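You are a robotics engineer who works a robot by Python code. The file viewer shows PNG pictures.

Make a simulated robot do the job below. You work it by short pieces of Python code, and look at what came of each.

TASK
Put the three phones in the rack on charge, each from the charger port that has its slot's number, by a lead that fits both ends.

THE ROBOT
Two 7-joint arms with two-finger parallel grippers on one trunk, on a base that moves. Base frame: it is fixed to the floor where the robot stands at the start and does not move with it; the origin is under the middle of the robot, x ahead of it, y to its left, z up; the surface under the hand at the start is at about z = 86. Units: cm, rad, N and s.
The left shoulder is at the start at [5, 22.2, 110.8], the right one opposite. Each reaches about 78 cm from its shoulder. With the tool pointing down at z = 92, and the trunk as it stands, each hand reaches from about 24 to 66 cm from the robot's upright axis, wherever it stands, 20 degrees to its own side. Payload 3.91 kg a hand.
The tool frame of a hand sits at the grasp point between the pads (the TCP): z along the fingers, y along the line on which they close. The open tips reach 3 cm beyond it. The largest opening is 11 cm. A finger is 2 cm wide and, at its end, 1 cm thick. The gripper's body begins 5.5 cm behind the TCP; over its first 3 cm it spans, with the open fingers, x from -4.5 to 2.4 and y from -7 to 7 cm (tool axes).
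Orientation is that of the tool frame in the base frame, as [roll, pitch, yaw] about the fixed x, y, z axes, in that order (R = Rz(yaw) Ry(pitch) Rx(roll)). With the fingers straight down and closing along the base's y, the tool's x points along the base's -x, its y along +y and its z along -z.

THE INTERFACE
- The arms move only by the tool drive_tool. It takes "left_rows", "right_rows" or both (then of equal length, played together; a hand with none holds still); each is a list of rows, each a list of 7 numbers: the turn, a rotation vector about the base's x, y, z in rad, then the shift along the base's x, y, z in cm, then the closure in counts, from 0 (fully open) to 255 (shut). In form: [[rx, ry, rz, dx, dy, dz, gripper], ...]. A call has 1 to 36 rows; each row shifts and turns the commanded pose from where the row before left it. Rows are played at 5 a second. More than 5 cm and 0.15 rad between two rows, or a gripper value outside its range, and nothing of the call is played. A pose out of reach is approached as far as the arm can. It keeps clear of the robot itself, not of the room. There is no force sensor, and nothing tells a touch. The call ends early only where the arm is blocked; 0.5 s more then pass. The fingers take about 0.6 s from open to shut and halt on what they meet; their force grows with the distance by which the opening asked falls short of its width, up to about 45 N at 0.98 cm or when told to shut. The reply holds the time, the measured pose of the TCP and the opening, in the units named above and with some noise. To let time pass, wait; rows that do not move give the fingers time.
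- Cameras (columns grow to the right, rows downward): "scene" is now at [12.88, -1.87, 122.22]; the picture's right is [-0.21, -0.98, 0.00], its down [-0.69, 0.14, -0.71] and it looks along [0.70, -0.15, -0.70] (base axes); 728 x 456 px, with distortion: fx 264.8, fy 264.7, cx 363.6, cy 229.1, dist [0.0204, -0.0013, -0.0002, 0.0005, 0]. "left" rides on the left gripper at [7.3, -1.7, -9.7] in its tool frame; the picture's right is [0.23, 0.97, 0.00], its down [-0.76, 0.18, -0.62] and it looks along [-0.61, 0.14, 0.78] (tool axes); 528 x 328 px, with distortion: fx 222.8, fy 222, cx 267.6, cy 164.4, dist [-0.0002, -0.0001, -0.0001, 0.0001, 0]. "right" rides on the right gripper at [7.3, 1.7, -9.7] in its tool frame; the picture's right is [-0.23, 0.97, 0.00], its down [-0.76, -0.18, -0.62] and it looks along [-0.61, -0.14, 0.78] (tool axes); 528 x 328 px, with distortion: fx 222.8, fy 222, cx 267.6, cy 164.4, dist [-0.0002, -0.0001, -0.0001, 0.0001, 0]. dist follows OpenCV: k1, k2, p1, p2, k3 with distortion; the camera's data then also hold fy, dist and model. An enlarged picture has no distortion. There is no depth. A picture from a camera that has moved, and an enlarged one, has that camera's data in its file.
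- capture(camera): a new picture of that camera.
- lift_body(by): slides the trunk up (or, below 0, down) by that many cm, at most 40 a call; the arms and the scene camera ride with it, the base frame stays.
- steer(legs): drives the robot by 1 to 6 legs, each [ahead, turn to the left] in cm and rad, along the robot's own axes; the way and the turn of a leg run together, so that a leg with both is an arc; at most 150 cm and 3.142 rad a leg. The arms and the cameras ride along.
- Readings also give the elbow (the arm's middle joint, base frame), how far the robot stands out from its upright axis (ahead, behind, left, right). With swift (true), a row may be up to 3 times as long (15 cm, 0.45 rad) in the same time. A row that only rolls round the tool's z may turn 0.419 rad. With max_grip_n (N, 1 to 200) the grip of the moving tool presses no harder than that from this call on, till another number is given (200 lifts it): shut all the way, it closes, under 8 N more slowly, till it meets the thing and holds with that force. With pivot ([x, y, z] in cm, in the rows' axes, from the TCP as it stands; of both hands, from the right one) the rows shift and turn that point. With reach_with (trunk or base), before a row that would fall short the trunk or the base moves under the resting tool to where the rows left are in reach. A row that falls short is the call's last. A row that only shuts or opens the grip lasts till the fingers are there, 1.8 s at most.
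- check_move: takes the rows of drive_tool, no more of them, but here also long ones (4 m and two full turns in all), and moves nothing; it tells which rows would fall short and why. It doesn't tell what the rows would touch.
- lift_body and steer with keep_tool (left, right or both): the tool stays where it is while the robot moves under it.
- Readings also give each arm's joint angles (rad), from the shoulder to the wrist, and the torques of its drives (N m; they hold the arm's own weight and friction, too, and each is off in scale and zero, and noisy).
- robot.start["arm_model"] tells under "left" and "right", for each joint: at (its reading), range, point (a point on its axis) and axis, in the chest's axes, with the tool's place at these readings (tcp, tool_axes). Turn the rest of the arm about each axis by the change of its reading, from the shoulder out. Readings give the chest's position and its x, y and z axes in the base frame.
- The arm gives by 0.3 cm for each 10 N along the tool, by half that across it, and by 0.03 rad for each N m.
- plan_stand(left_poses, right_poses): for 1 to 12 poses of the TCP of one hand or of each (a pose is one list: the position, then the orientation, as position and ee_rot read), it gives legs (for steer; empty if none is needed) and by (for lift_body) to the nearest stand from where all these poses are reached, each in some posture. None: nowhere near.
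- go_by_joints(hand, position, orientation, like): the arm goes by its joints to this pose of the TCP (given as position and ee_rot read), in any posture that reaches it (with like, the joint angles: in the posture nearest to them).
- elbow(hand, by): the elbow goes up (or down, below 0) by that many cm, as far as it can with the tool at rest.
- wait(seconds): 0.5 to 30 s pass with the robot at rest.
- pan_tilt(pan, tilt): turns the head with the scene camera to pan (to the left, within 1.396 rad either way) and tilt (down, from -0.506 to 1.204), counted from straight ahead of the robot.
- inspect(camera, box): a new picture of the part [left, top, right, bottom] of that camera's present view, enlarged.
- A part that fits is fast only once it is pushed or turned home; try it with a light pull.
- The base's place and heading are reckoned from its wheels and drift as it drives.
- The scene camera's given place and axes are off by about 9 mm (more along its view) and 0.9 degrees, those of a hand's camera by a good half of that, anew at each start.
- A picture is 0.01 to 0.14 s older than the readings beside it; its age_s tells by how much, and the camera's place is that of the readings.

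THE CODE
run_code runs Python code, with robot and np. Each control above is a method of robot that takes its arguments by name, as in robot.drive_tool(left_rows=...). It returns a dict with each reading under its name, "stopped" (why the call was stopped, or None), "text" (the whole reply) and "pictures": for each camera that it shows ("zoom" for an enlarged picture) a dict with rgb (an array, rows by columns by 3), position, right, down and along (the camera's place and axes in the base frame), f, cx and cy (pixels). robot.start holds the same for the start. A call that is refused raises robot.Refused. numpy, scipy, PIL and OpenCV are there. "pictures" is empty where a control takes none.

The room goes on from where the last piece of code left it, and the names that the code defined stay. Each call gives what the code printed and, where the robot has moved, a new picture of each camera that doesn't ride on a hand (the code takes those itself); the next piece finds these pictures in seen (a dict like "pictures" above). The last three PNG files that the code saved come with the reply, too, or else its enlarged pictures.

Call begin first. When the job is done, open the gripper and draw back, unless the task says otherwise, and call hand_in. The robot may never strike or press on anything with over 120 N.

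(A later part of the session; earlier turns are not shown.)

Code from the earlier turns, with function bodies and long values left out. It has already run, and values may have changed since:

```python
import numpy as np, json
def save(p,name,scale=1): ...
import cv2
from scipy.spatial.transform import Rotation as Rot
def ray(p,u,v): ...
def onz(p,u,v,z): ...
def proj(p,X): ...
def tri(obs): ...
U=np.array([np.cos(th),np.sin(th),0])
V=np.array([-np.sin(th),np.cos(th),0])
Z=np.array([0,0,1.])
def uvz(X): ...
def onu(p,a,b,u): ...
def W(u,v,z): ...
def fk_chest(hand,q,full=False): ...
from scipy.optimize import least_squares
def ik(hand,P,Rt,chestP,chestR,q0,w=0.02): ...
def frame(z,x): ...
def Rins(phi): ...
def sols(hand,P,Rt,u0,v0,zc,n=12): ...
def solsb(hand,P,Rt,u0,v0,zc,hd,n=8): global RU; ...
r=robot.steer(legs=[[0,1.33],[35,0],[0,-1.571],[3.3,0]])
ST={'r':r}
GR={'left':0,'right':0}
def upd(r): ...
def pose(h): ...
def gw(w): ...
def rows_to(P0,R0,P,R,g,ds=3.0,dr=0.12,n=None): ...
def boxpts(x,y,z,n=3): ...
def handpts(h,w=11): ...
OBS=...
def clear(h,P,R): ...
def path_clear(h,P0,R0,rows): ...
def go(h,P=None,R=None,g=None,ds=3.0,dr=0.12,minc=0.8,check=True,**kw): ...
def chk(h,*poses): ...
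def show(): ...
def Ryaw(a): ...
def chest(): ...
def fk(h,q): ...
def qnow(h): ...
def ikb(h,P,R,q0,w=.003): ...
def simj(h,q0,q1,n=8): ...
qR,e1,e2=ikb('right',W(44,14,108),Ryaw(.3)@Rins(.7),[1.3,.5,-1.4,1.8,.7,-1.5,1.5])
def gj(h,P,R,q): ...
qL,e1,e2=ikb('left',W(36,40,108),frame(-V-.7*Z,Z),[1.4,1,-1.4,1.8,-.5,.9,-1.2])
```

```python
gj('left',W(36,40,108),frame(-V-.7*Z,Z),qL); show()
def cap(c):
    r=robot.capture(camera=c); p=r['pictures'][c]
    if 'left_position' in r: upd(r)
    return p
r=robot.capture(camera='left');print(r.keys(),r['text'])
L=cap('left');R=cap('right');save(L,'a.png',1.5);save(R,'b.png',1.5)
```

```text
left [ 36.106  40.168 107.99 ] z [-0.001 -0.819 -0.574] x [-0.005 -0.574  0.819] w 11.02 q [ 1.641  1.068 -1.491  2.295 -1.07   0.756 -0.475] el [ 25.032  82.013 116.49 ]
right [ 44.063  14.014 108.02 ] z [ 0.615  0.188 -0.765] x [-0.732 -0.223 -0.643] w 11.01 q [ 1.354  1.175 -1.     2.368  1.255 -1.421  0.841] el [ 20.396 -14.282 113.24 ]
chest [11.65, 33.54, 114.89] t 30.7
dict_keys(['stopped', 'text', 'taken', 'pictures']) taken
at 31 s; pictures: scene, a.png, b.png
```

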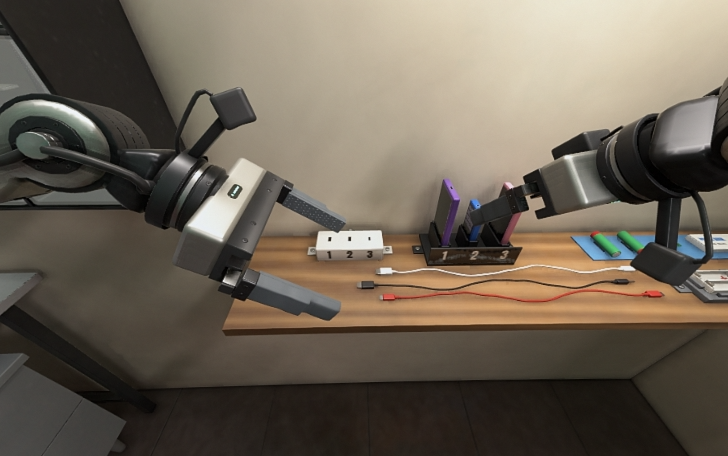

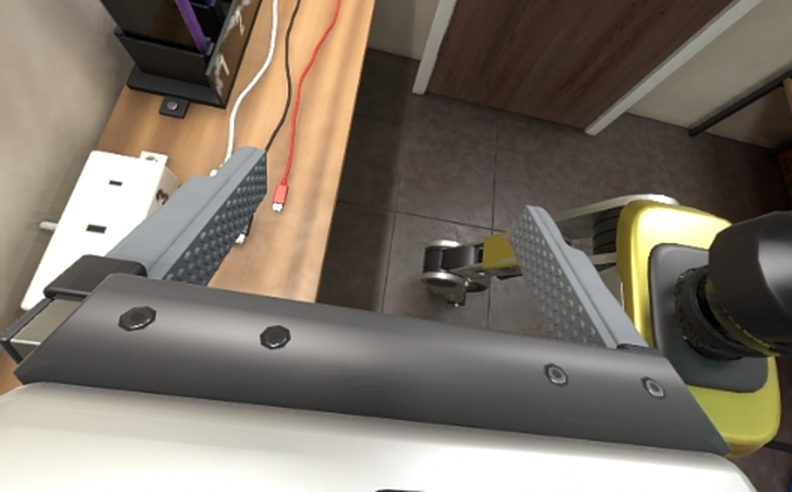

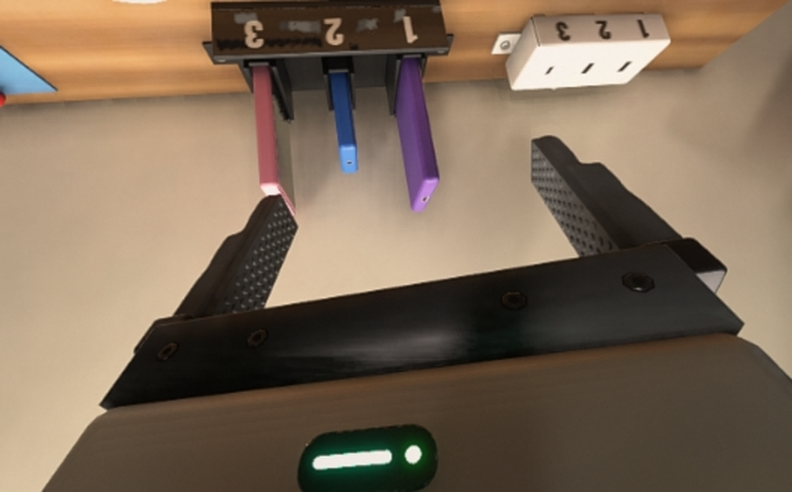

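```python
SC=cap('scene')
F={}
F['c1']=tri([(SC,329.5,238),(R,625/1.5,67/1.5)])[0]
F['c2']=tri([(SC,349,238),(R,588/1.5,68/1.5),(L,96/1.5,228/1.5)])[0]
F['c3']=tri([(SC,369.5,238),(R,549/1.5,70/1.5),(L,116/1.5,183/1.5)])[0]
F['p1']=tri([(SC,451,188),(R,425/1.5,198/1.5)])[0]
F['p2']=tri([(SC,477,204),(R,349/1.5,162/1.5)])[0]
F['p3']=tri([(SC,516,190),(R,284/1.5,205/1.5)])[0]
for k in F: print(k,uvz(F[k]))
CAL={c:np.zeros(6) for c in('left','right','scene')}
def corr(p,c,x=None):
    x=CAL[c] if x is None else x
    M=np.c_[p['right'],p['down'],p['along']]; u_,_,vt=np.linalg.svd(M); M=u_@vt
    M2=M@Rot.from_rotvec(x[:3]).as_matrix()
    q=dict(p);q['position']=np.array(p['position'])+M@x[3:];q['right'],q['down'],q['along']=M2.T;q['cam']=c
    return q
SZ={'left':(528,328),'right':(528,328),'scene':(728,456)}
def zoomraw(c,px,k=6):
    w,h=SZ[c];bw,bh=w/k,h/k
    l=float(np.clip(px[0]-bw/2,0,w-bw));t=float(np.clip(px[1]-bh/2,0,h-bh))
    return robot.inspect(camera=c,box=[l,t,l+bw,t+bh])['pictures']['zoom']
def blob(z,px,rad):
    g=cv2.GaussianBlur(z['rgb'].max(2).astype(np.float32),(0,0),1.0)
    H,Wd=g.shape;yy,xx=np.mgrid[:H,:Wd]
    best=None
    bg=cv2.morphologyEx(g,cv2.MORPH_CLOSE,cv2.getStructuringElement(cv2.MORPH_RECT,(61,61)))
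    m=((g<0.55*bg)&(bg>80)).astype(np.uint8)
    n,lab,st,ce=cv2.connectedComponentsWithStats(m)
    for i in range(1,n):
        if st[i,4]<25 or st[i,4]>9000 or st[i,0]==0 or st[i,1]==0 or st[i,0]+st[i,2]>=Wd or st[i,1]+st[i,3]>=H: continue
        d=np.linalg.norm(ce[i]-px)
        if d<rad and(best is None or d<best[0]): best=(d,ce[i],st[i,4])
    return best
def tile(ims,cols=3):
    h=max(i.shape[0] for i in ims);w=max(i.shape[1] for i in ims);rows=(len(ims)+cols-1)//cols
    T=np.zeros((rows*h,cols*w,3),np.uint8)
    for k,i in enumerate(ims): T[k//cols*h:k//cols*h+i.shape[0],k%cols*w:k%cols*w+i.shape[1]]=i
    return T
OB=[];VID=[0]
def observe(c,keys,rad=70):
    p=cap(c);pc=corr(p,c);ims=[];VID[0]+=1
    for k in keys:
        if (F[k]-pc['position'])@pc['along']<3: continue
        px=proj(pc,F[k])
        if not(8<px[0]<SZ[c][0]-8 and 8<px[1]<SZ[c][1]-8): continue
        z=zoomraw(c,px);q=proj(corr(z,c),F[k]);b=blob(z,q,rad)
        if b is None: continue
        OB.append(dict(c=c,k=k,z={a:v for a,v in z.items() if a!='rgb'},px=b[1],vid=VID[0],ok=True))
        im=cv2.getRectSubPix(z['rgb'],(130,130),tuple(map(float,b[1]))).copy()
        cv2.circle(im,(65,65),2,(255,0,0),-1);cv2.putText(im,f'{len(OB)-1} {k}',(2,14),0,.5,(0,255,0),1);ims.append(im)
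    return p,ims
ims=[]
for c in('left','right','scene'): ims+=observe(c,F.keys())[1]
save(tile(ims,8),'a.png')
for o in OB: print(o['c'],o['k'],o['z']['position'],o['z']['along'],o['z']['f'],o['px']-proj(o['z'],F[o['k']]))
```

```text
c1 [58.086 41.449 89.683]
c2 [58.495 37.519 89.392]
c3 [58.502 33.25  89.351]
p1 [ 57.88   18.557 101.641]
p2 [58.135 12.71  97.794]
p3 [ 56.894   7.377 101.559]
left c2 [ 47.13  33.49 119.62] [-0.204 -0.252 -0.946] 1331.6 [-13.43    1.448]
left c3 [ 47.13  33.49 119.62] [-0.204 -0.252 -0.946] 1335.4 [-15.279   1.551]
right c1 [ 34.06   4.06 110.8 ] [ 0.974 -0.089 -0.208] 1331.6 [  1.041 -13.463]
right c2 [ 34.06   4.06 110.8 ] [ 0.974 -0.089 -0.208] 1331.6 [  6.437 -14.312]
right c3 [ 34.06   4.06 110.8 ] [ 0.974 -0.089 -0.208] 1331.6 [  9.519 -12.407]
right p1 [ 34.06   4.06 110.8 ] [ 0.974 -0.089 -0.208] 1331.6 [ 1.593 -9.977]
right p2 [ 34.06   4.06 110.8 ] [ 0.974 -0.089 -0.208] 1333.6 [  4.095 -15.394]
right p3 [ 34.06   4.06 110.8 ] [ 0.974 -0.089 -0.208] 1333.6 [ 5.723 -6.378]
scene c1 [ 24.65  29.95 127.1 ] [ 0.74  -0.197 -0.643] 1580.9 [ 1.029 -0.494]
scene c2 [ 24.65  29.95 127.1 ] [ 0.74  -0.197 -0.643] 1580.9 [7.555 1.08 ]
scene c3 [ 24.65  29.95 127.1 ] [ 0.74  -0.197 -0.643] 1579.2 [ 5.832 -0.182]
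scene p1 [ 24.65  29.95 127.1 ] [ 0.74  -0.197 -0.643] 1582.6 [  5.447 -10.873]
scene p2 [ 24.65  29.95 127.1 ] [ 0.74  -0.197 -0.643] 1582.6 [ 8.984 -2.626]
scene p3 [ 24.65  29.95 127.1 ] [ 0.74  -0.197 -0.643] 1585.9 [ 27.114 -31.245]
at 31 s; pictures: a.png
```

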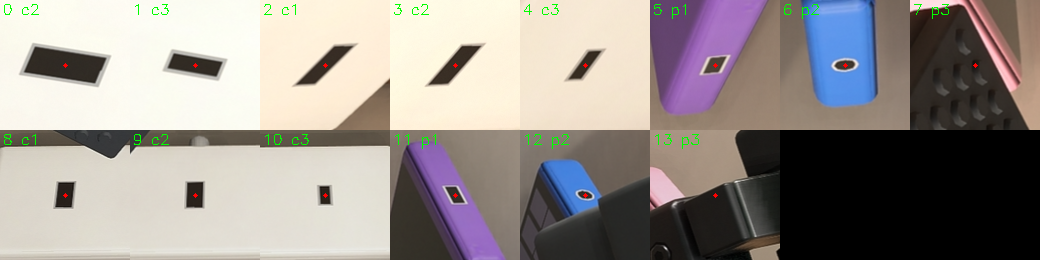

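```python
OB[7]['ok']=OB[13]['ok']=False
go('left',W(34,52,106))
views=[(W(48,14,110),Ryaw(-.3)@Rins(.4)),(W(53,14,111),Ryaw(0.1)@Rins(.0)),(W(52,20,111),Ryaw(1.1)@Rins(.1)),(W(52,30,102),Ryaw(.9)@Rins(.3)),(W(52,34,98),Ryaw(.2)@Rins(.7)),(W(50,32,100),Ryaw(-.2)@Rins(.2))]
chk('right',*views)
```

```text
left off by 0.34 0.004 
clear (np.float64(11.6), 'wall') clear (np.float64(5.4), 'wall') clear (np.float64(3.4), 'wall') clear (np.float64(3.7), 'wall') clear (np.float64(5.1), 'wall') clear (np.float64(7.8), 'ph1') every row is in reach
at 32 s; pictures: scene
```

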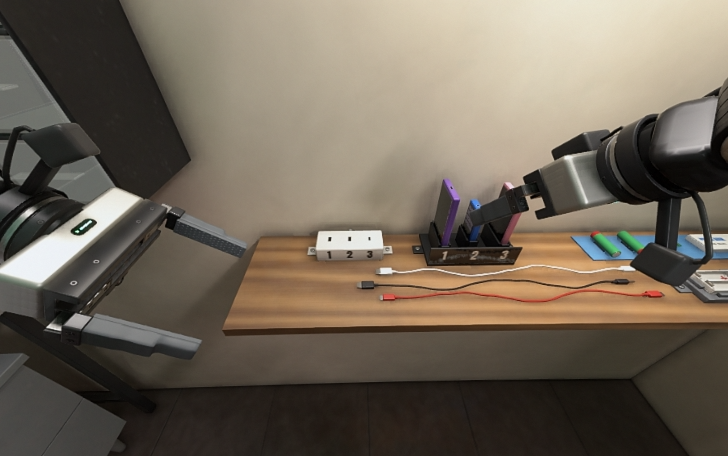

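```python
_hp=handpts
def handpts(h,w=11): return np.r_[_hp(h),boxpts((-7,-4),(-3,3),(-15,-9.5))]
def settle(t=0.6): return upd(robot.wait(seconds=t))
ims=[];full=[]
for P,Rr in views:
    go('right',P,Rr,minc=1.5);settle()
    print(pose('right')[0]-P,Rot.from_matrix(pose('right')[1]@Rr.T).as_rotvec(),uvz(pose('left')[0]))
    p,i=observe('right',F.keys(),90);ims+=i;full.append(p['rgb'])
save(tile(ims,8),'a.png');save(tile(full,3),'b.png');show()
```

```text
[-0.038 -0.059  0.09 ] [-0.002  0.002  0.001] [ 33.757  51.846 106.1  ]
[ 0.028  0.124 -0.06 ] [ 0.003 -0.004  0.001] [ 33.754  51.855 106.1  ]
[-0.055 -0.1   -0.08 ] [-0.001 -0.007 -0.005] [ 33.747  51.843 106.1  ]
right off by 0.26 0.009 
[-0.051 -0.137  0.26 ] [-0.005  0.005  0.003] [ 33.747  51.843 106.1  ]
[ 0.047  0.011 -0.06 ] [ 0.004 -0.002  0.005] [ 33.754  51.855 106.1  ]
[-0.091  0.191 -0.09 ] [-0.004 -0.    -0.001] [ 33.754  51.855 106.1  ]
left [ 33.754  51.855 106.1  ] z [ 0.001 -0.819 -0.574] x [-0.001 -0.574  0.819] w 11.02 q [ 1.477  1.524 -1.403  2.318 -0.777  0.974 -0.977] el [ 12.592  87.016 115.2  ]
right [49.866 32.163 99.91 ] z [ 0.196 -0.043 -0.98 ] x [-0.96   0.195 -0.201] w 11.01 q [ 1.529  0.284 -1.41   1.614  1.335 -1.707  1.477] el [ 36.76    5.775 113.94 ]
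chest [11.57, 33.41, 115.14] t 45.8
at 46 s; pictures: scene, a.png, b.png
```

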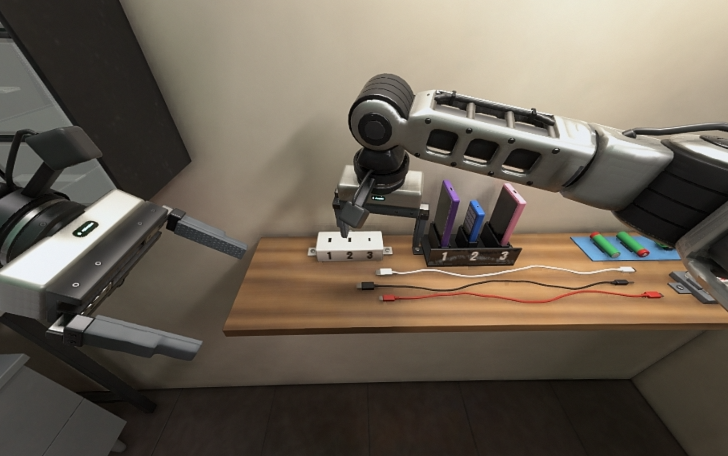

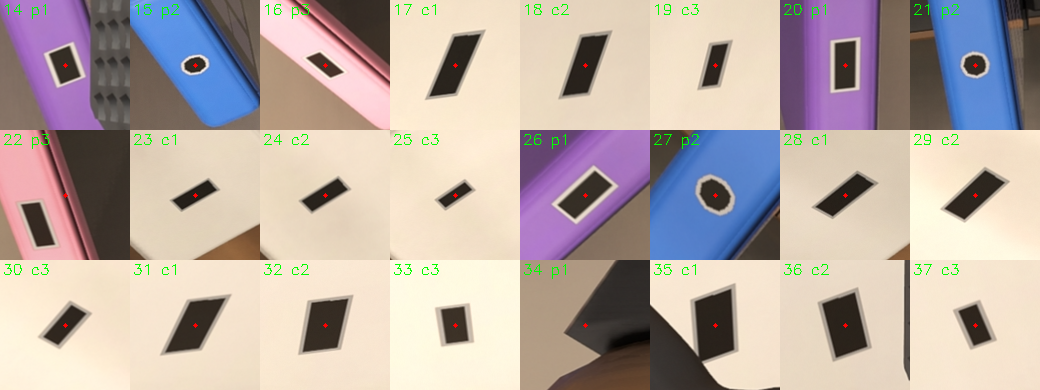

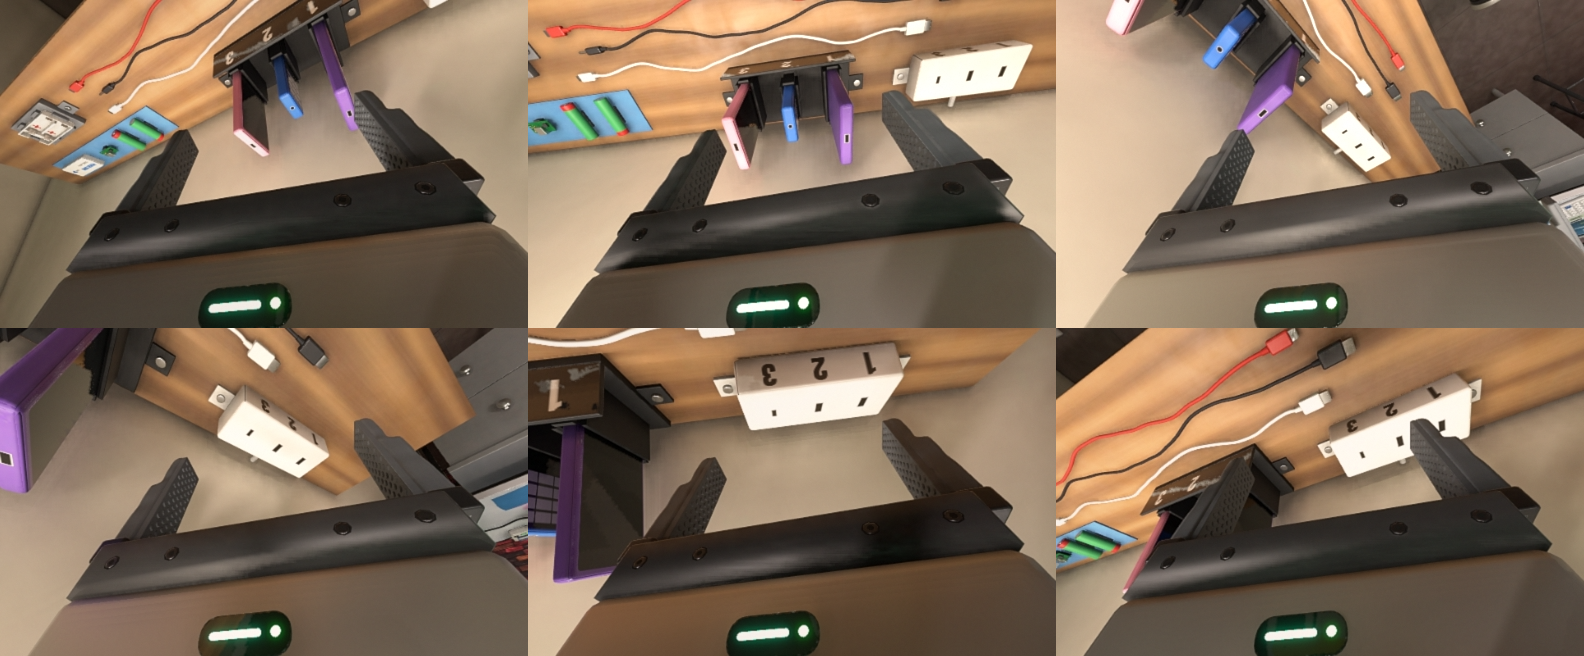

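```python
for i in(22,34,35): OB[i]['ok']=False
def ba(prior=True):
    keys=list(F);cams=list(CAL);obs=[o for o in OB if o['ok']]
    def f(x):
        res=[]
        for o in obs:
            ci=cams.index(o['c']);ki=keys.index(o['k'])
            res+=list((proj(corr(o['z'],o['c'],x[6*ci:6*ci+6]),x[18+3*ki:21+3*ki])-o['px'])/2.0)
        for ci in range(3): res+=list(x[6*ci:6*ci+3]/.012)+list(x[6*ci+3:6*ci+6]/.7)
        res+=list((x[18:]-x0[18:])/5)
        return np.array(res)
    x0=np.r_[np.concatenate([CAL[c] for c in cams]),np.concatenate([F[k] for k in keys])]
    s=least_squares(f,x0,loss='soft_l1',f_scale=1.5);x=s.x
    sd=np.sqrt(np.diag(np.linalg.inv(s.jac.T@s.jac)))
    for ci,c in enumerate(cams): CAL[c]=x[6*ci:6*ci+6];print(c,CAL[c],sd[6*ci:6*ci+6])
    for ki,k in enumerate(keys): F[k]=x[18+3*ki:21+3*ki];print(k,uvz(F[k]),sd[18+3*ki:21+3*ki])
    e=f(x)[:2*len(obs)].reshape(-1,2)*2
    for v in sorted(set(o['vid'] for o in obs)):
        ii=[i for i,o in enumerate(obs) if o['vid']==v];print(v,obs[ii[0]]['c'],[(obs[i]['k'],*np.round(e[i],1).tolist()) for i in ii])
ba()
go('right',W(44,22,108),Ryaw(.3)@Rins(.6));go('right',W(40,0,110),Ryaw(.3)@Rins(.6))
def Rleft(a,yaw=0): return Ryaw(yaw)@frame(-np.sin(a)*V-np.cos(a)*Z,-np.cos(a)*V+np.sin(a)*Z)
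lviews=[(W(50,42,100),Rleft(.9,.3)),(W(52,38,96),Rleft(1.3,.3)),(W(52,36,99),Rleft(.3,0)),(W(51,36,99),Rleft(.0,-.7)),(W(50,26,109),Rleft(.6,0)),(W(50,22,108),Rleft(1.2,.5))]
chk('left',*lviews)
```

```text
left [ 0.002  0.002 -0.004  0.066  0.012  0.358] [0.009 0.01  0.01  0.435 0.379 0.456]
right [-0.001  0.004 -0.002 -0.15   0.433 -0.382] [0.002 0.003 0.002 0.075 0.084 0.091]
scene [ 0.    -0.002 -0.004 -0.238  0.098 -0.007] [0.008 0.008 0.003 0.439 0.454 0.169]
c1 [58.12  41.751 89.513] [0.09  0.054 0.06 ]
c2 [58.194 37.591 89.503] [0.065 0.04  0.059]
c3 [58.256 33.43  89.496] [0.053 0.041 0.059]
p1 [ 58.486  18.6   101.62 ] [0.069 0.046 0.074]
p2 [58.548 12.6   97.636] [0.063 0.061 0.079]
p3 [ 57.229   7.472 101.918] [2.978 2.897 2.794]
1 left [('c2', 0.5, -0.1), ('c3', -0.5, 0.1)]
2 right [('c1', -3.3, 0.6), ('c2', -2.4, 0.7), ('c3', -1.4, 0.5), ('p1', -4.2, -0.4), ('p2', -4.5, -0.5)]
3 scene [('c1', 0.7, 0.5), ('c2', -0.2, -0.2), ('c3', -0.9, -0.2), ('p1', -0.0, 0.5), ('p2', 0.3, -0.5)]
4 right [('p1', -3.9, 0.4), ('p2', -3.1, 0.9), ('p3', -0.0, -0.0)]
5 right [('c1', 2.6, -0.6), ('c2', 3.6, 0.0), ('c3', 5.0, 0.2), ('p1', 5.7, 2.3), ('p2', 3.2, 1.6)]
6 right [('c1', -0.3, -0.9), ('c2', -0.1, 0.0), ('c3', 0.8, 0.9), ('p1', 3.0, 0.1), ('p2', 2.6, 0.4)]
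7 right [('c1', -2.5, -2.3), ('c2', -2.5, -1.6), ('c3', -2.0, -1.4)]
8 right [('c1', 2.3, 0.5), ('c2', 0.7, 0.6), ('c3', -0.9, -0.1)]
9 right [('c2', 0.2, -1.4), ('c3', -0.1, -1.3)]
right off by 0.34 0.002 
clear (np.float64(1.8), 'cab') clear (np.float64(2.3), 'cab') clear (np.float64(4.6), 'wall') clear (np.float64(3.8), 'wall') clear (np.float64(4.2), 'wall') clear (np.float64(6.8), 'wall') every row is in reach
at 49 s; pictures: scene
```

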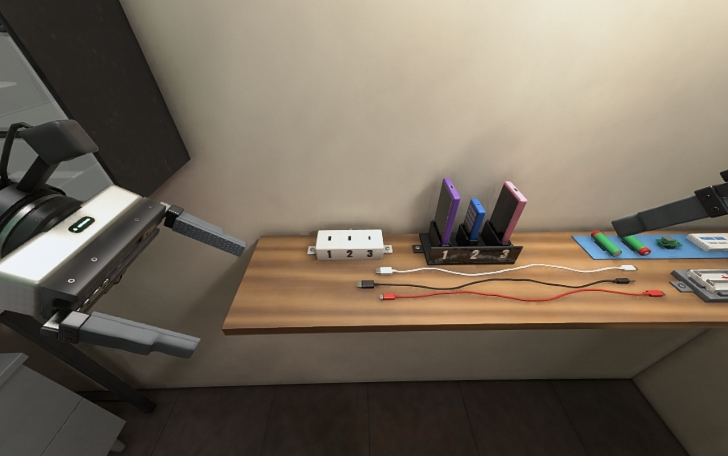

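```python
def handpts(h,w=11): 
    sph=np.array([[np.cos(a)*7,np.sin(a)*7,z] for a in np.linspace(0,6.28,12,endpoint=False) for z in(-16,-22.5)])
    return np.r_[_hp(h),boxpts((-7,-4),(-3,3),(-15,-9.5)),sph]
OBS['wall']=((63.3,99),(-200,200),(0,250))
lviews=[(W(42,39,102),Rleft(.9,.3)),(W(52,37,97),Rleft(1.1,.55)),(W(52,35,99),Rleft(.3,0)),(W(50,35,99),Rleft(.0,-.6)),(W(50,26,109),Rleft(.6,0)),(W(51,22,108),Rleft(1.2,.4))]
chk('left',*lviews)
ims=[];full=[]
for P,Rr in lviews:
    go('left',P,Rr,minc=2.0);settle()
    print(pose('left')[0]-P,uvz(np.array(ST['r']['left_elbow'])))
    p,i=observe('left',F.keys(),90);ims+=i;full.append(p['rgb'])
ims+=observe('scene',['p3'],90)[1]
save(tile(ims,8),'a.png');save(tile(full,3),'b.png');show()
```

```text
clear (np.float64(5.9), 'cab') clear (np.float64(6.2), 'charger') clear (np.float64(4.3), 'wall') clear (np.float64(4.0), 'wall') clear (np.float64(4.8), 'wall') clear (np.float64(6.4), 'wall') every row is in reach
left off by 0.25 0.003 
[ 0.13  -0.218  0.02 ] [ 28.184  80.229 114.61 ]
[-0.065  0.199  0.12 ] [ 29.98   77.429 108.75 ]
[-0.004 -0.04  -0.05 ] [ 37.2    65.011 118.85 ]
left off by 0.25 0.006 
[ 0.107  0.069 -0.19 ] [ 37.585  60.923 120.93 ]
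[-0.027  0.065  0.06 ] [ 37.091  62.583 121.18 ]
[0.165 0.008 0.09 ] [ 37.448  66.298 116.42 ]
left [ 51.158  22.047 108.09 ] z [ 0.367 -0.857 -0.361] x [ 0.14  -0.333  0.932] w 11.02 q [ 1.641  0.387 -1.648  1.765 -2.114  0.379  0.642] el [ 37.448  66.298 116.42 ]
right [ 39.933  -0.084 109.79 ] z [ 0.539  0.164 -0.826] x [-0.79  -0.242 -0.563] w 11.01 q [ 1.543  1.669 -1.114  2.238  1.676 -1.328  0.291] el [  6.151 -16.834 115.55 ]
chest [11.64, 33.43, 114.67] t 63.7
at 64 s; pictures: scene, a.png, b.png
```

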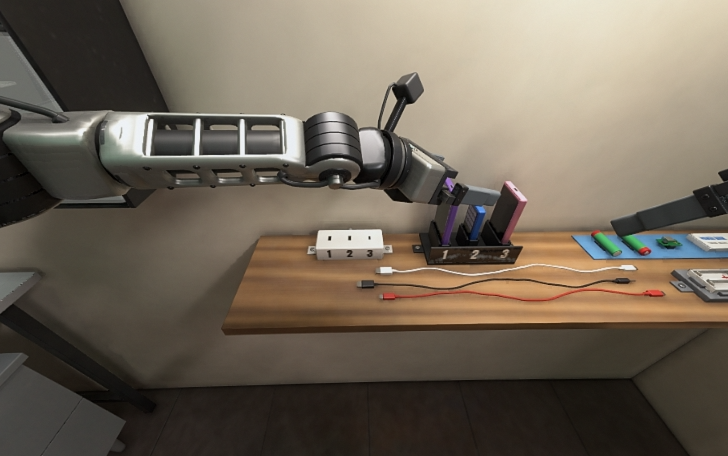

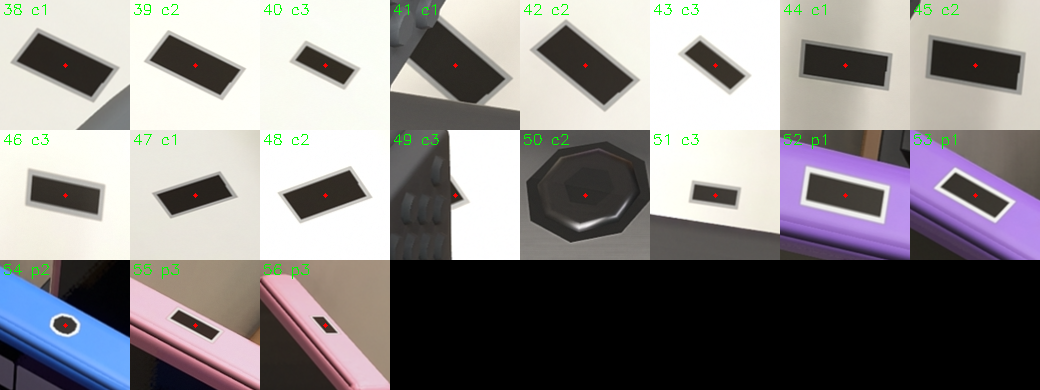

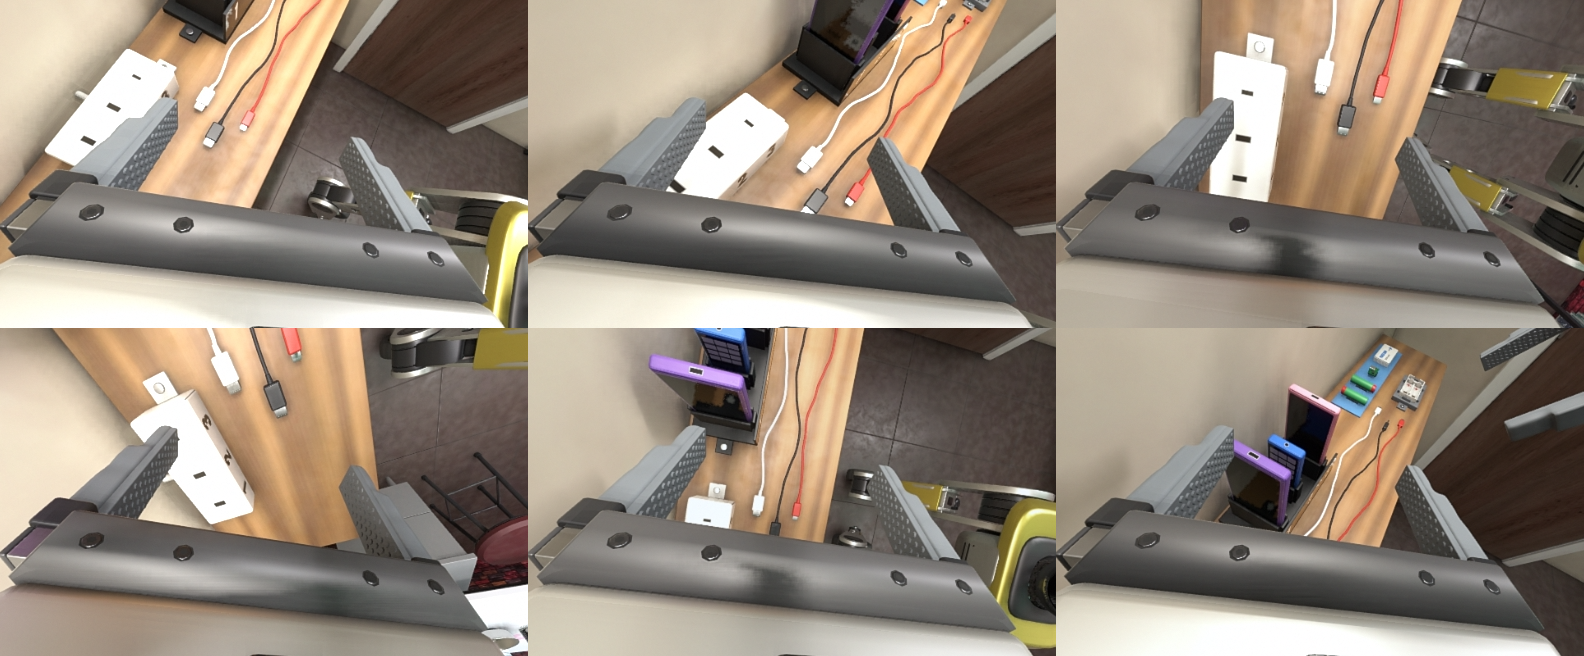

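```python
for i in(41,49,50): OB[i]['ok']=False
ba()
go('left',W(50,30,107),Rleft(.9,.2));go('left',W(53.5,35,96),Rleft(.9,.2),minc=1.5);settle()
def zoomat(c,X,k=6):
    p=corr(cap(c),c);return corr(zoomraw(c,proj(p,X),k),c)
zs=[zoomat('left',F[k],12) for k in('c2','c3')]+[zoomat('left',W(49.3,35,86.4),6),zoomat('left',W(52.6,31,86.4),6)]
save(tile([z['rgb'] for z in zs],2),'a.png',1.3);save(cap('left'),'b.png',1.5)
```

```text
left [ 0.012  0.003 -0.001  0.114  0.272 -0.076] [0.003 0.002 0.002 0.061 0.076 0.078]
right [ 0.001 -0.005  0.001 -0.031  0.697 -0.587] [0.002 0.002 0.002 0.062 0.062 0.064]
scene [ 0.002  0.001 -0.002 -0.394 -0.004 -0.18 ] [0.008 0.007 0.003 0.389 0.445 0.134]
c1 [58.413 41.807 89.499] [0.05  0.032 0.043]
c2 [58.446 37.56  89.515] [0.045 0.026 0.042]
c3 [58.462 33.33  89.537] [0.043 0.029 0.044]
p1 [ 58.574  18.533 101.776] [0.044 0.035 0.045]
p2 [58.662 12.459 97.716] [0.045 0.051 0.062]
p3 [ 58.723   6.397 100.932] [0.071 0.115 0.092]
1 left [('c2', 1.9, 0.4), ('c3', 3.6, 0.9)]
2 right [('c1', -4.9, -0.1), ('c2', -5.4, 0.9), ('c3', -5.2, 1.6), ('p1', -0.8, 0.2), ('p2', -2.3, 0.6)]
3 scene [('c1', -0.6, 0.4), ('c2', 0.2, -0.3), ('c3', 0.7, -0.3), ('p1', -0.9, 0.2), ('p2', -0.1, 0.1)]
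4 right [('p1', -2.3, 0.1), ('p2', -1.6, 2.2), ('p3', -0.0, 2.1)]
5 right [('c1', 6.2, -0.1), ('c2', 4.4, 0.7), ('c3', 3.9, 0.6), ('p1', 6.4, 0.1), ('p2', 3.2, 1.4)]
6 right [('c1', 0.7, -1.5), ('c2', 0.0, -1.7), ('c3', 0.4, -1.9), ('p1', 3.5, -2.6), ('p2', 1.8, -1.3)]
7 right [('c1', -4.4, -2.3), ('c2', -5.6, -2.1), ('c3', -5.9, -2.3)]
8 right [('c1', 0.0, 0.3), ('c2', -1.0, 1.9), ('c3', -1.0, 2.6)]
9 right [('c2', 3.3, -0.9), ('c3', 2.2, -0.2)]
10 left [('c1', -4.8, -1.0), ('c2', -2.9, -1.3), ('c3', -0.9, -0.1)]
11 left [('c2', -1.8, -0.4), ('c3', -0.7, 0.8)]
12 left [('c1', 1.4, 1.6), ('c2', 3.0, 1.3), ('c3', 5.7, 2.7)]
13 left [('c1', 1.4, -3.4), ('c2', 2.6, -4.6)]
14 left [('c3', -7.4, -1.0), ('p1', -3.5, -1.0)]
15 left [('p1', 0.7, -0.1), ('p2', -0.7, 1.1), ('p3', -0.3, 2.2)]
16 scene [('p3', 0.6, -0.1)]
left off by 0.28 0.002
at 67 s; pictures: scene, a.png, b.png
```

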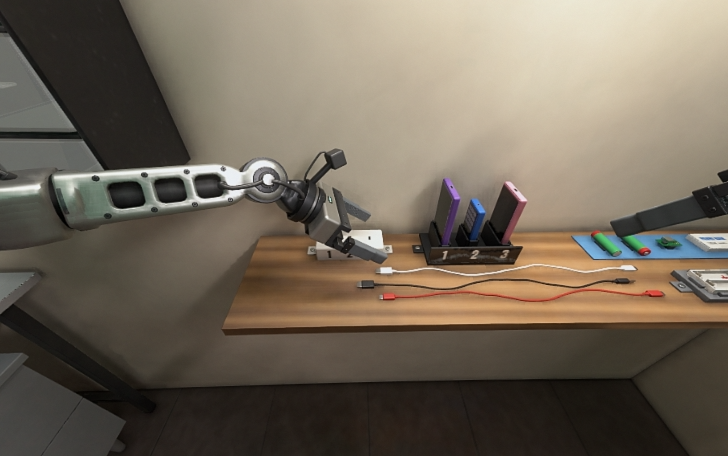

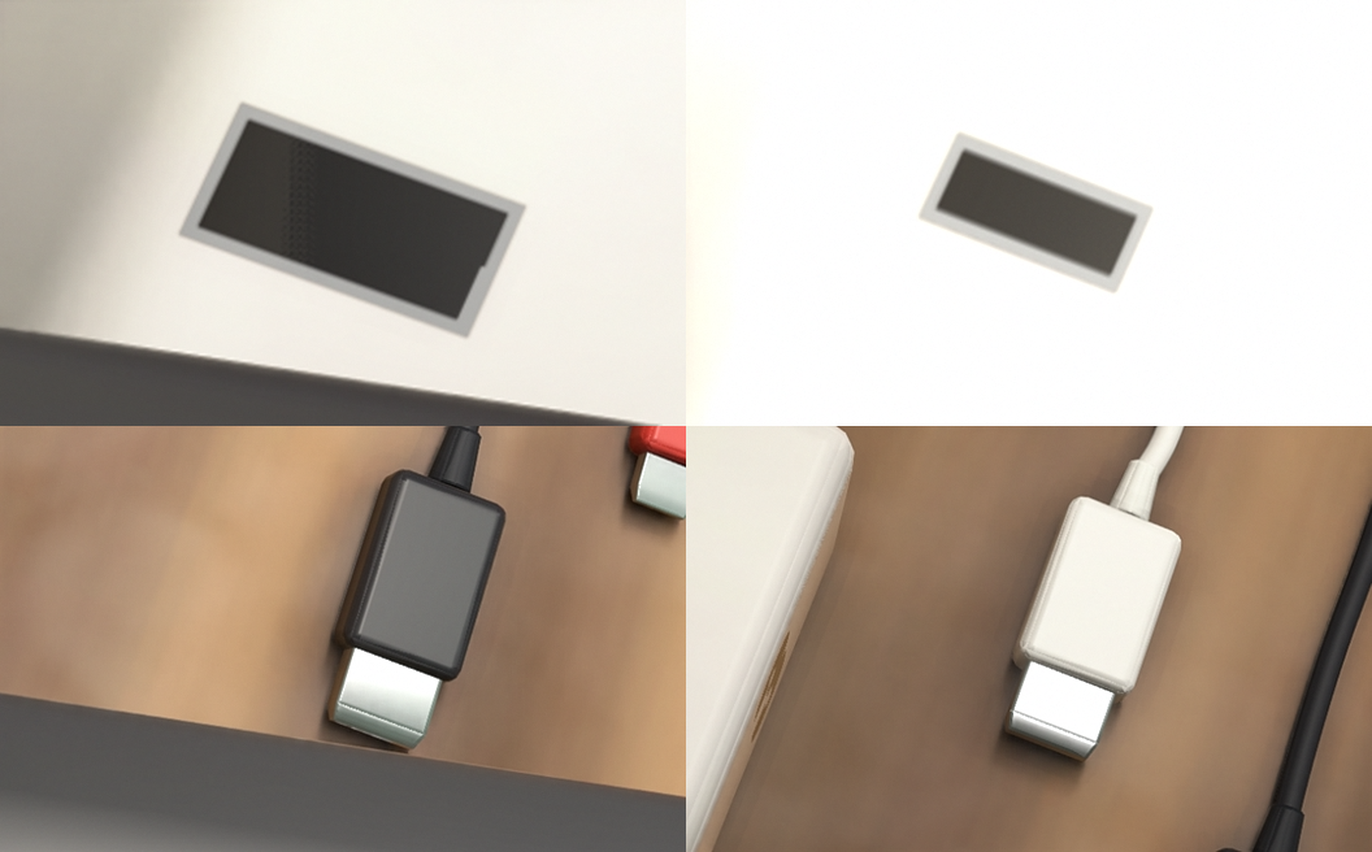

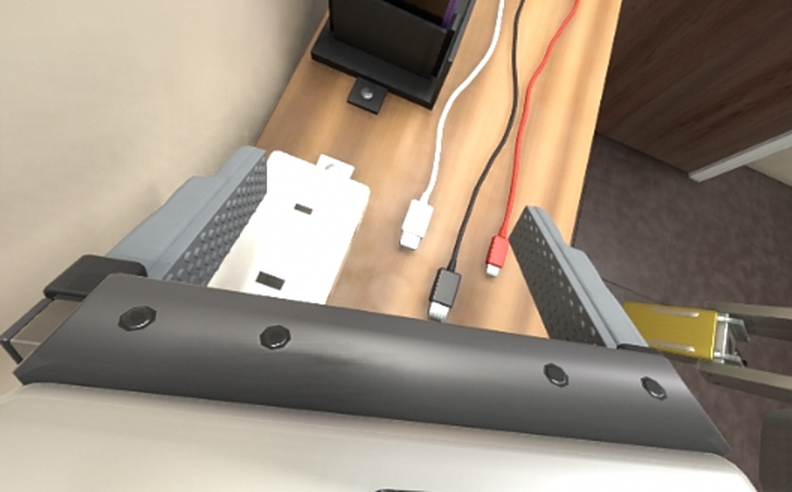

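```python
def projN(p,X):
    X=X-p['position'];z=X@p['along'];x=X@p['right']/z;y=X@p['down']/z
    if p.get('dist') is not None:
        k1,k2,p1,p2,k3=p['dist']; r2=x*x+y*y; s=1+k1*r2+k2*r2*r2
        x,y=x*s+2*p1*x*y+p2*(r2+2*x*x), y*s+p1*(r2+2*y*y)+2*p2*x*y
    return np.stack([p['cx']+p['f']*x,p['cy']+p.get('fy',p['f'])*y],-1)
def ortho(p,O,ar,au,w,h,res=100,grid=0.5,lab=(0,0),sg=(1,1),gamma=1):
    xs=(np.arange(int(w*res))-int(w*res)//2)/res;ys=-(np.arange(int(h*res))-int(h*res)//2)/res
    X=O+xs[None,:,None]*ar+ys[:,None,None]*au
    m=projN(p,X).astype(np.float32);im=cv2.remap(p['rgb'],m[...,0],m[...,1],cv2.INTER_CUBIC)
    if gamma!=1: im=(255*(im/255.)**gamma).astype(np.uint8)
    if grid:
        ov=im.copy();H,Wd=im.shape[:2]
        for g in np.arange(-20,20.01,grid):
            x=int(round(Wd//2+g*res));y=int(round(H//2-g*res));col=(0,255,255) if abs(g)>1e-6 else (255,0,255)
            if 0<=x<Wd: cv2.line(ov,(x,0),(x,H),col,1)
            if 0<=y<H: cv2.line(ov,(0,y),(Wd,y),col,1)
        im=cv2.addWeighted(im,.65,ov,.35,0)
        for g in np.arange(-20,20.01,1.0):
            x=int(round(Wd//2+g*res));y=int(round(H//2-g*res))
            if 0<=x<Wd: cv2.putText(im,f'{lab[0]+sg[0]*g:.1f}',(x+2,H-4),0,.4,(255,255,0),1)
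            if 0<=y<H: cv2.putText(im,f'{lab[1]+sg[1]*g:.1f}',(2,y-2),0,.4,(255,255,0),1)
    return im
def top(p,u,v,z,w=6,h=3,res=100,**k): return ortho(p,W(u,v,z),-V,U,w,h,res,lab=(v,u),sg=(-1,1),**k)
PL={'w':(52.7,30.0),'b':(49.4,33.8),'r':(46.5,30.0)}
Z1={k:zoomat('left',W(u,v,86.4),5) for k,(u,v) in PL.items()}
go('left',W(49,35,94),Rleft(.1,0),minc=1.5);settle()
Z2={k:zoomat('left',W(u,v,86.4),4) for k,(u,v) in PL.items()}
save(tile([top(zz[k],*PL[k],86.8) for k in PL for zz in(Z1,Z2)],2),'a.png')
save(cap('left'),'b.png',1.5)
```

```text
at 69 s; pictures: scene, a.png, b.png
```

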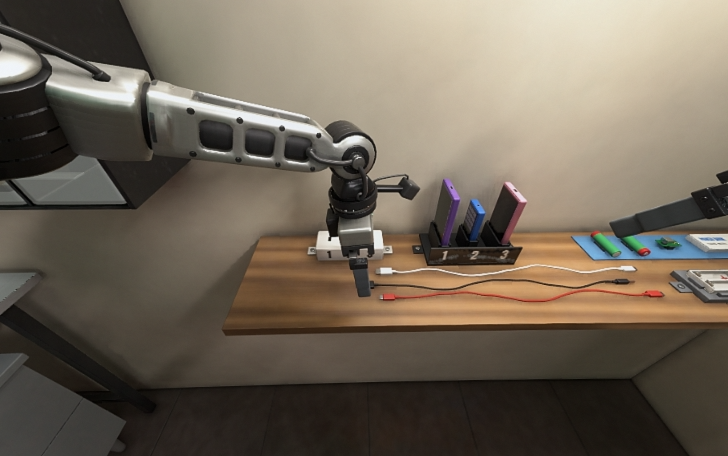

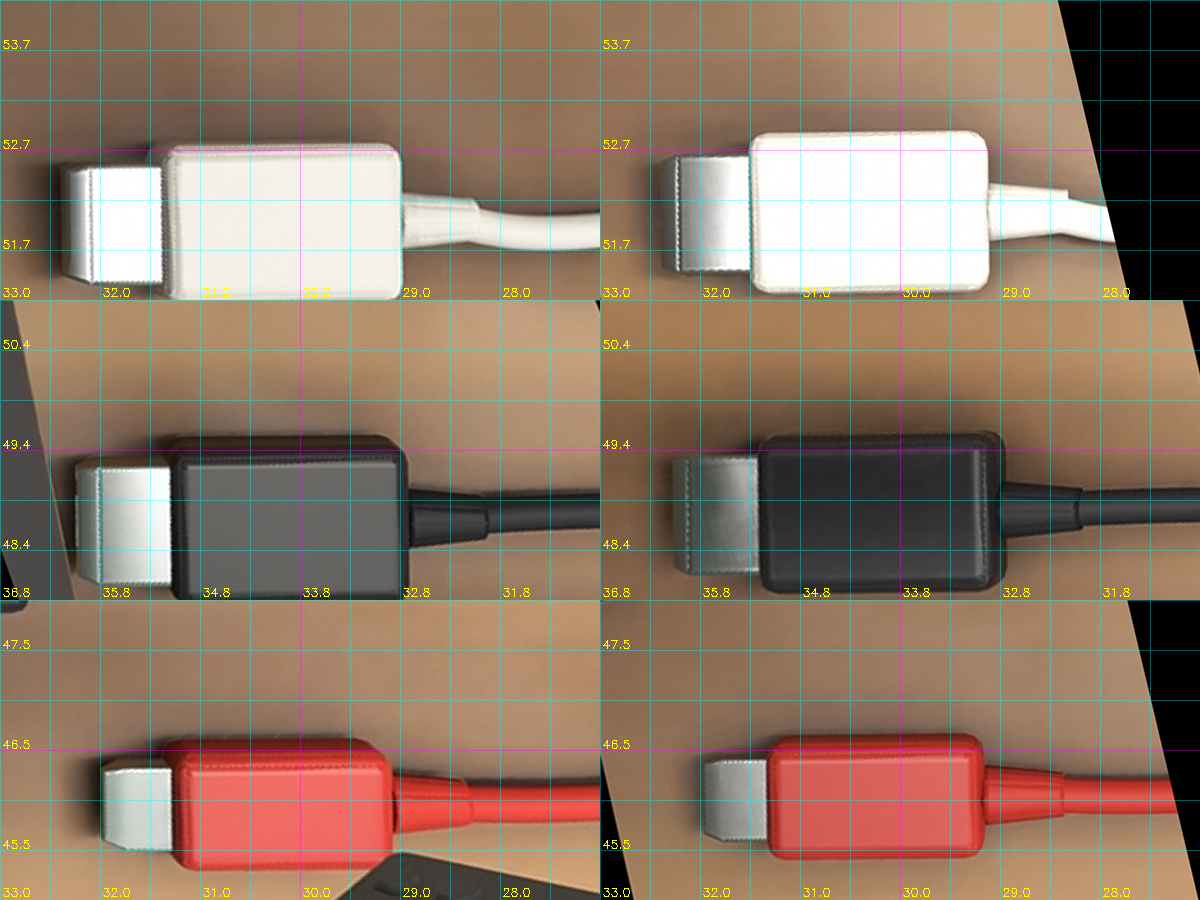

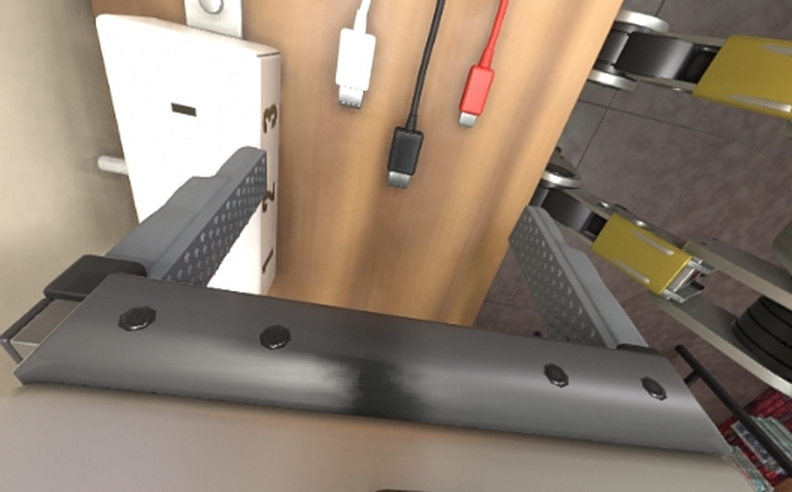

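```python
go('left',W(46,31.7,92.5),Rleft(0,0),g=gw(2.8))
chk('right',(W(40,14,102),Ryaw(.5)@Rins(.5)),(W(39,22,93),Ryaw(.5)@Rins(.45)))
go('right',W(40,14,102),Ryaw(.5)@Rins(.5));settle()
save(cap('right'),'b.png',1.5);show()
```

```text
left off by 0.29 0.005 
clear (np.float64(12.8), 'ph3') clear (np.float64(10.6), 'ph1') every row is in reach
left [45.983 31.953 92.65 ] z [ 0.003  0.001 -1.   ] x [ 0.003 -1.    -0.001] w 2.84 q [ 1.805  0.087 -1.998  1.513 -1.299  1.192 -0.227] el [ 37.877  57.915 121.83 ]
right [ 40.063  14.022 101.98 ] z [ 0.419  0.235 -0.877] x [-0.769 -0.422 -0.48 ] w 11.01 q [ 1.36   1.269 -1.213  2.41   1.358 -1.309  0.63 ] el [ 17.901 -14.983 114.07 ]
chest [11.64, 33.37, 115.71] t 72.5
at 72 s; pictures: scene, b.png
```

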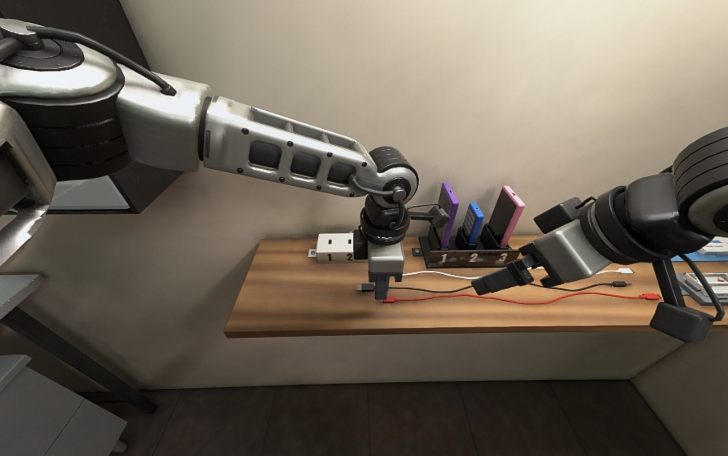

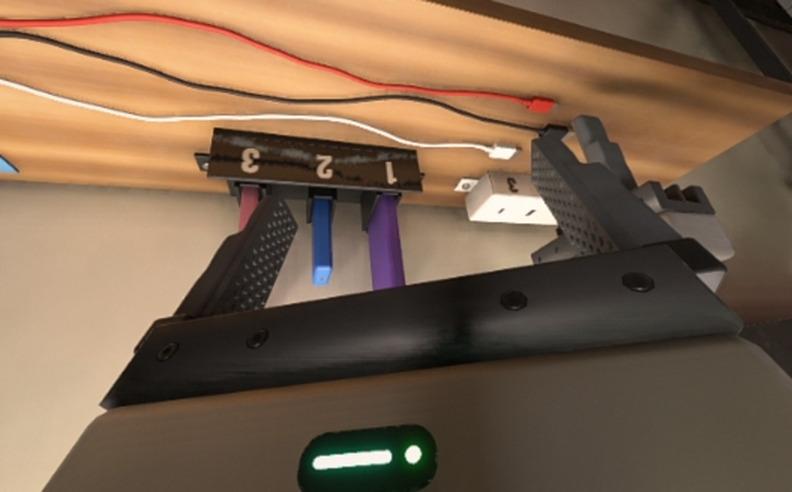

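```python
def hand_gap(Pl,Rl,Pr,Rr):
    A=handpts('left')@Rl.T+Pl;B=handpts('right')@Rr.T+Pr
    return np.linalg.norm(A[:,None]-B[None],axis=2).min()
for P,Rr in [(W(36,27,89),Ryaw(.0)@Rins(.5)),(W(37,26,89),Ryaw(.3)@Rins(.45)),(W(37,24,90),Ryaw(.5)@Rins(.45))]:
    chk('right',(W(36,18,97),Rr),(P,Rr));print(hand_gap(*pose('left'),P,Rr))
```

```text
clear (np.float64(13.3), 'ph3') clear (np.float64(10.1), 'shelf') right hand would fall short: row 1, 2 (row 1: joint 4 at its end (1 is at the shoulder); short by 4.3 cm and 0.279 rad; another posture of the arm reaches the last pose; with reach_with the robot looks for a place from which the rows are in reach)
1.4932845705593496
clear (np.float64(13.3), 'ph3') clear (np.float64(8.5), 'shelf') right hand would fall short: row 1 (row 1: joint 4 at its end (1 is at the shoulder); short by 2.9 cm and 0.087 rad; another posture of the arm reaches the last pose; with reach_with the robot looks for a place from which the rows are in reach)
0.8122898793016649
clear (np.float64(13.0), 'ph3') clear (np.float64(8.7), 'shelf') right hand would fall short: row 1 (row 1: joint 4 at its end (1 is at the shoulder); short by 1.9 cm and 0.017 rad; another posture of the arm reaches the last pose; with reach_with the robot looks for a place from which the rows are in reach)
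2.4287375398388575
at 72 s; pictures: scene
```

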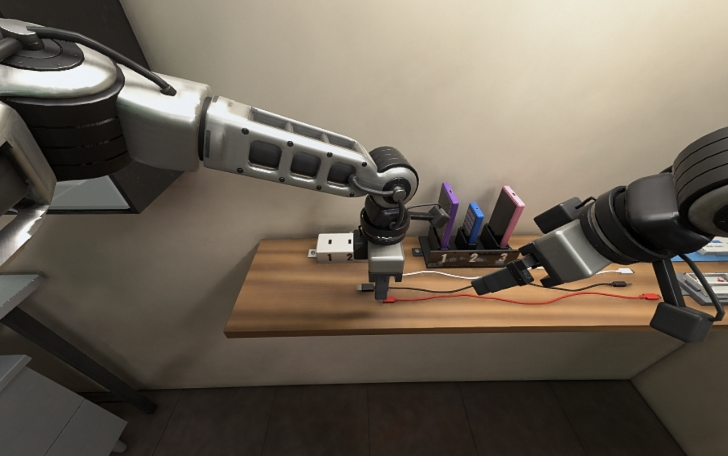

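```python
Pv,Rv=W(37.5,19,90),Ryaw(.6)@Rins(.4)
t=chk('right',(Pv,Rv));print(hand_gap(*pose('left'),Pv,Rv))
if 'every row' in t:
    go('right',Pv,Rv);settle()
    Pl,Rl=pose('left')
    z=zoomat('right',Pl-3.6*Z,3.0);save(z['rgb'][::-1,::-1],'a.png',2)
    def tool_ortho(p,h,y,w=4,hh=5,zc=1.5,res=120,**k):
        P,R=pose(h);return ortho(p,P+R@np.array([0,y,zc]),R[:,0],-R[:,2],w,hh,res,lab=(0,zc),sg=(1,-1),**k)
    print(uvz(Rl[:,1]))
    zl=zoomat('left',Pl-2*Z,3.5);save(zl,'b.png',2)
    save(tile([tool_ortho(z,'left',y,gamma=.6) for y in(1.42,-1.42)]+[tool_ortho(zl,'left',y,gamma=.6) for y in(1.42,-1.42)],4),'c.png')
```

```text
clear (np.float64(8.4), 'shelf') every row is in reach
5.299777447872039
[-1.    -0.003 -0.003]
at 74 s; pictures: scene, a.png, b.png, c.png
```

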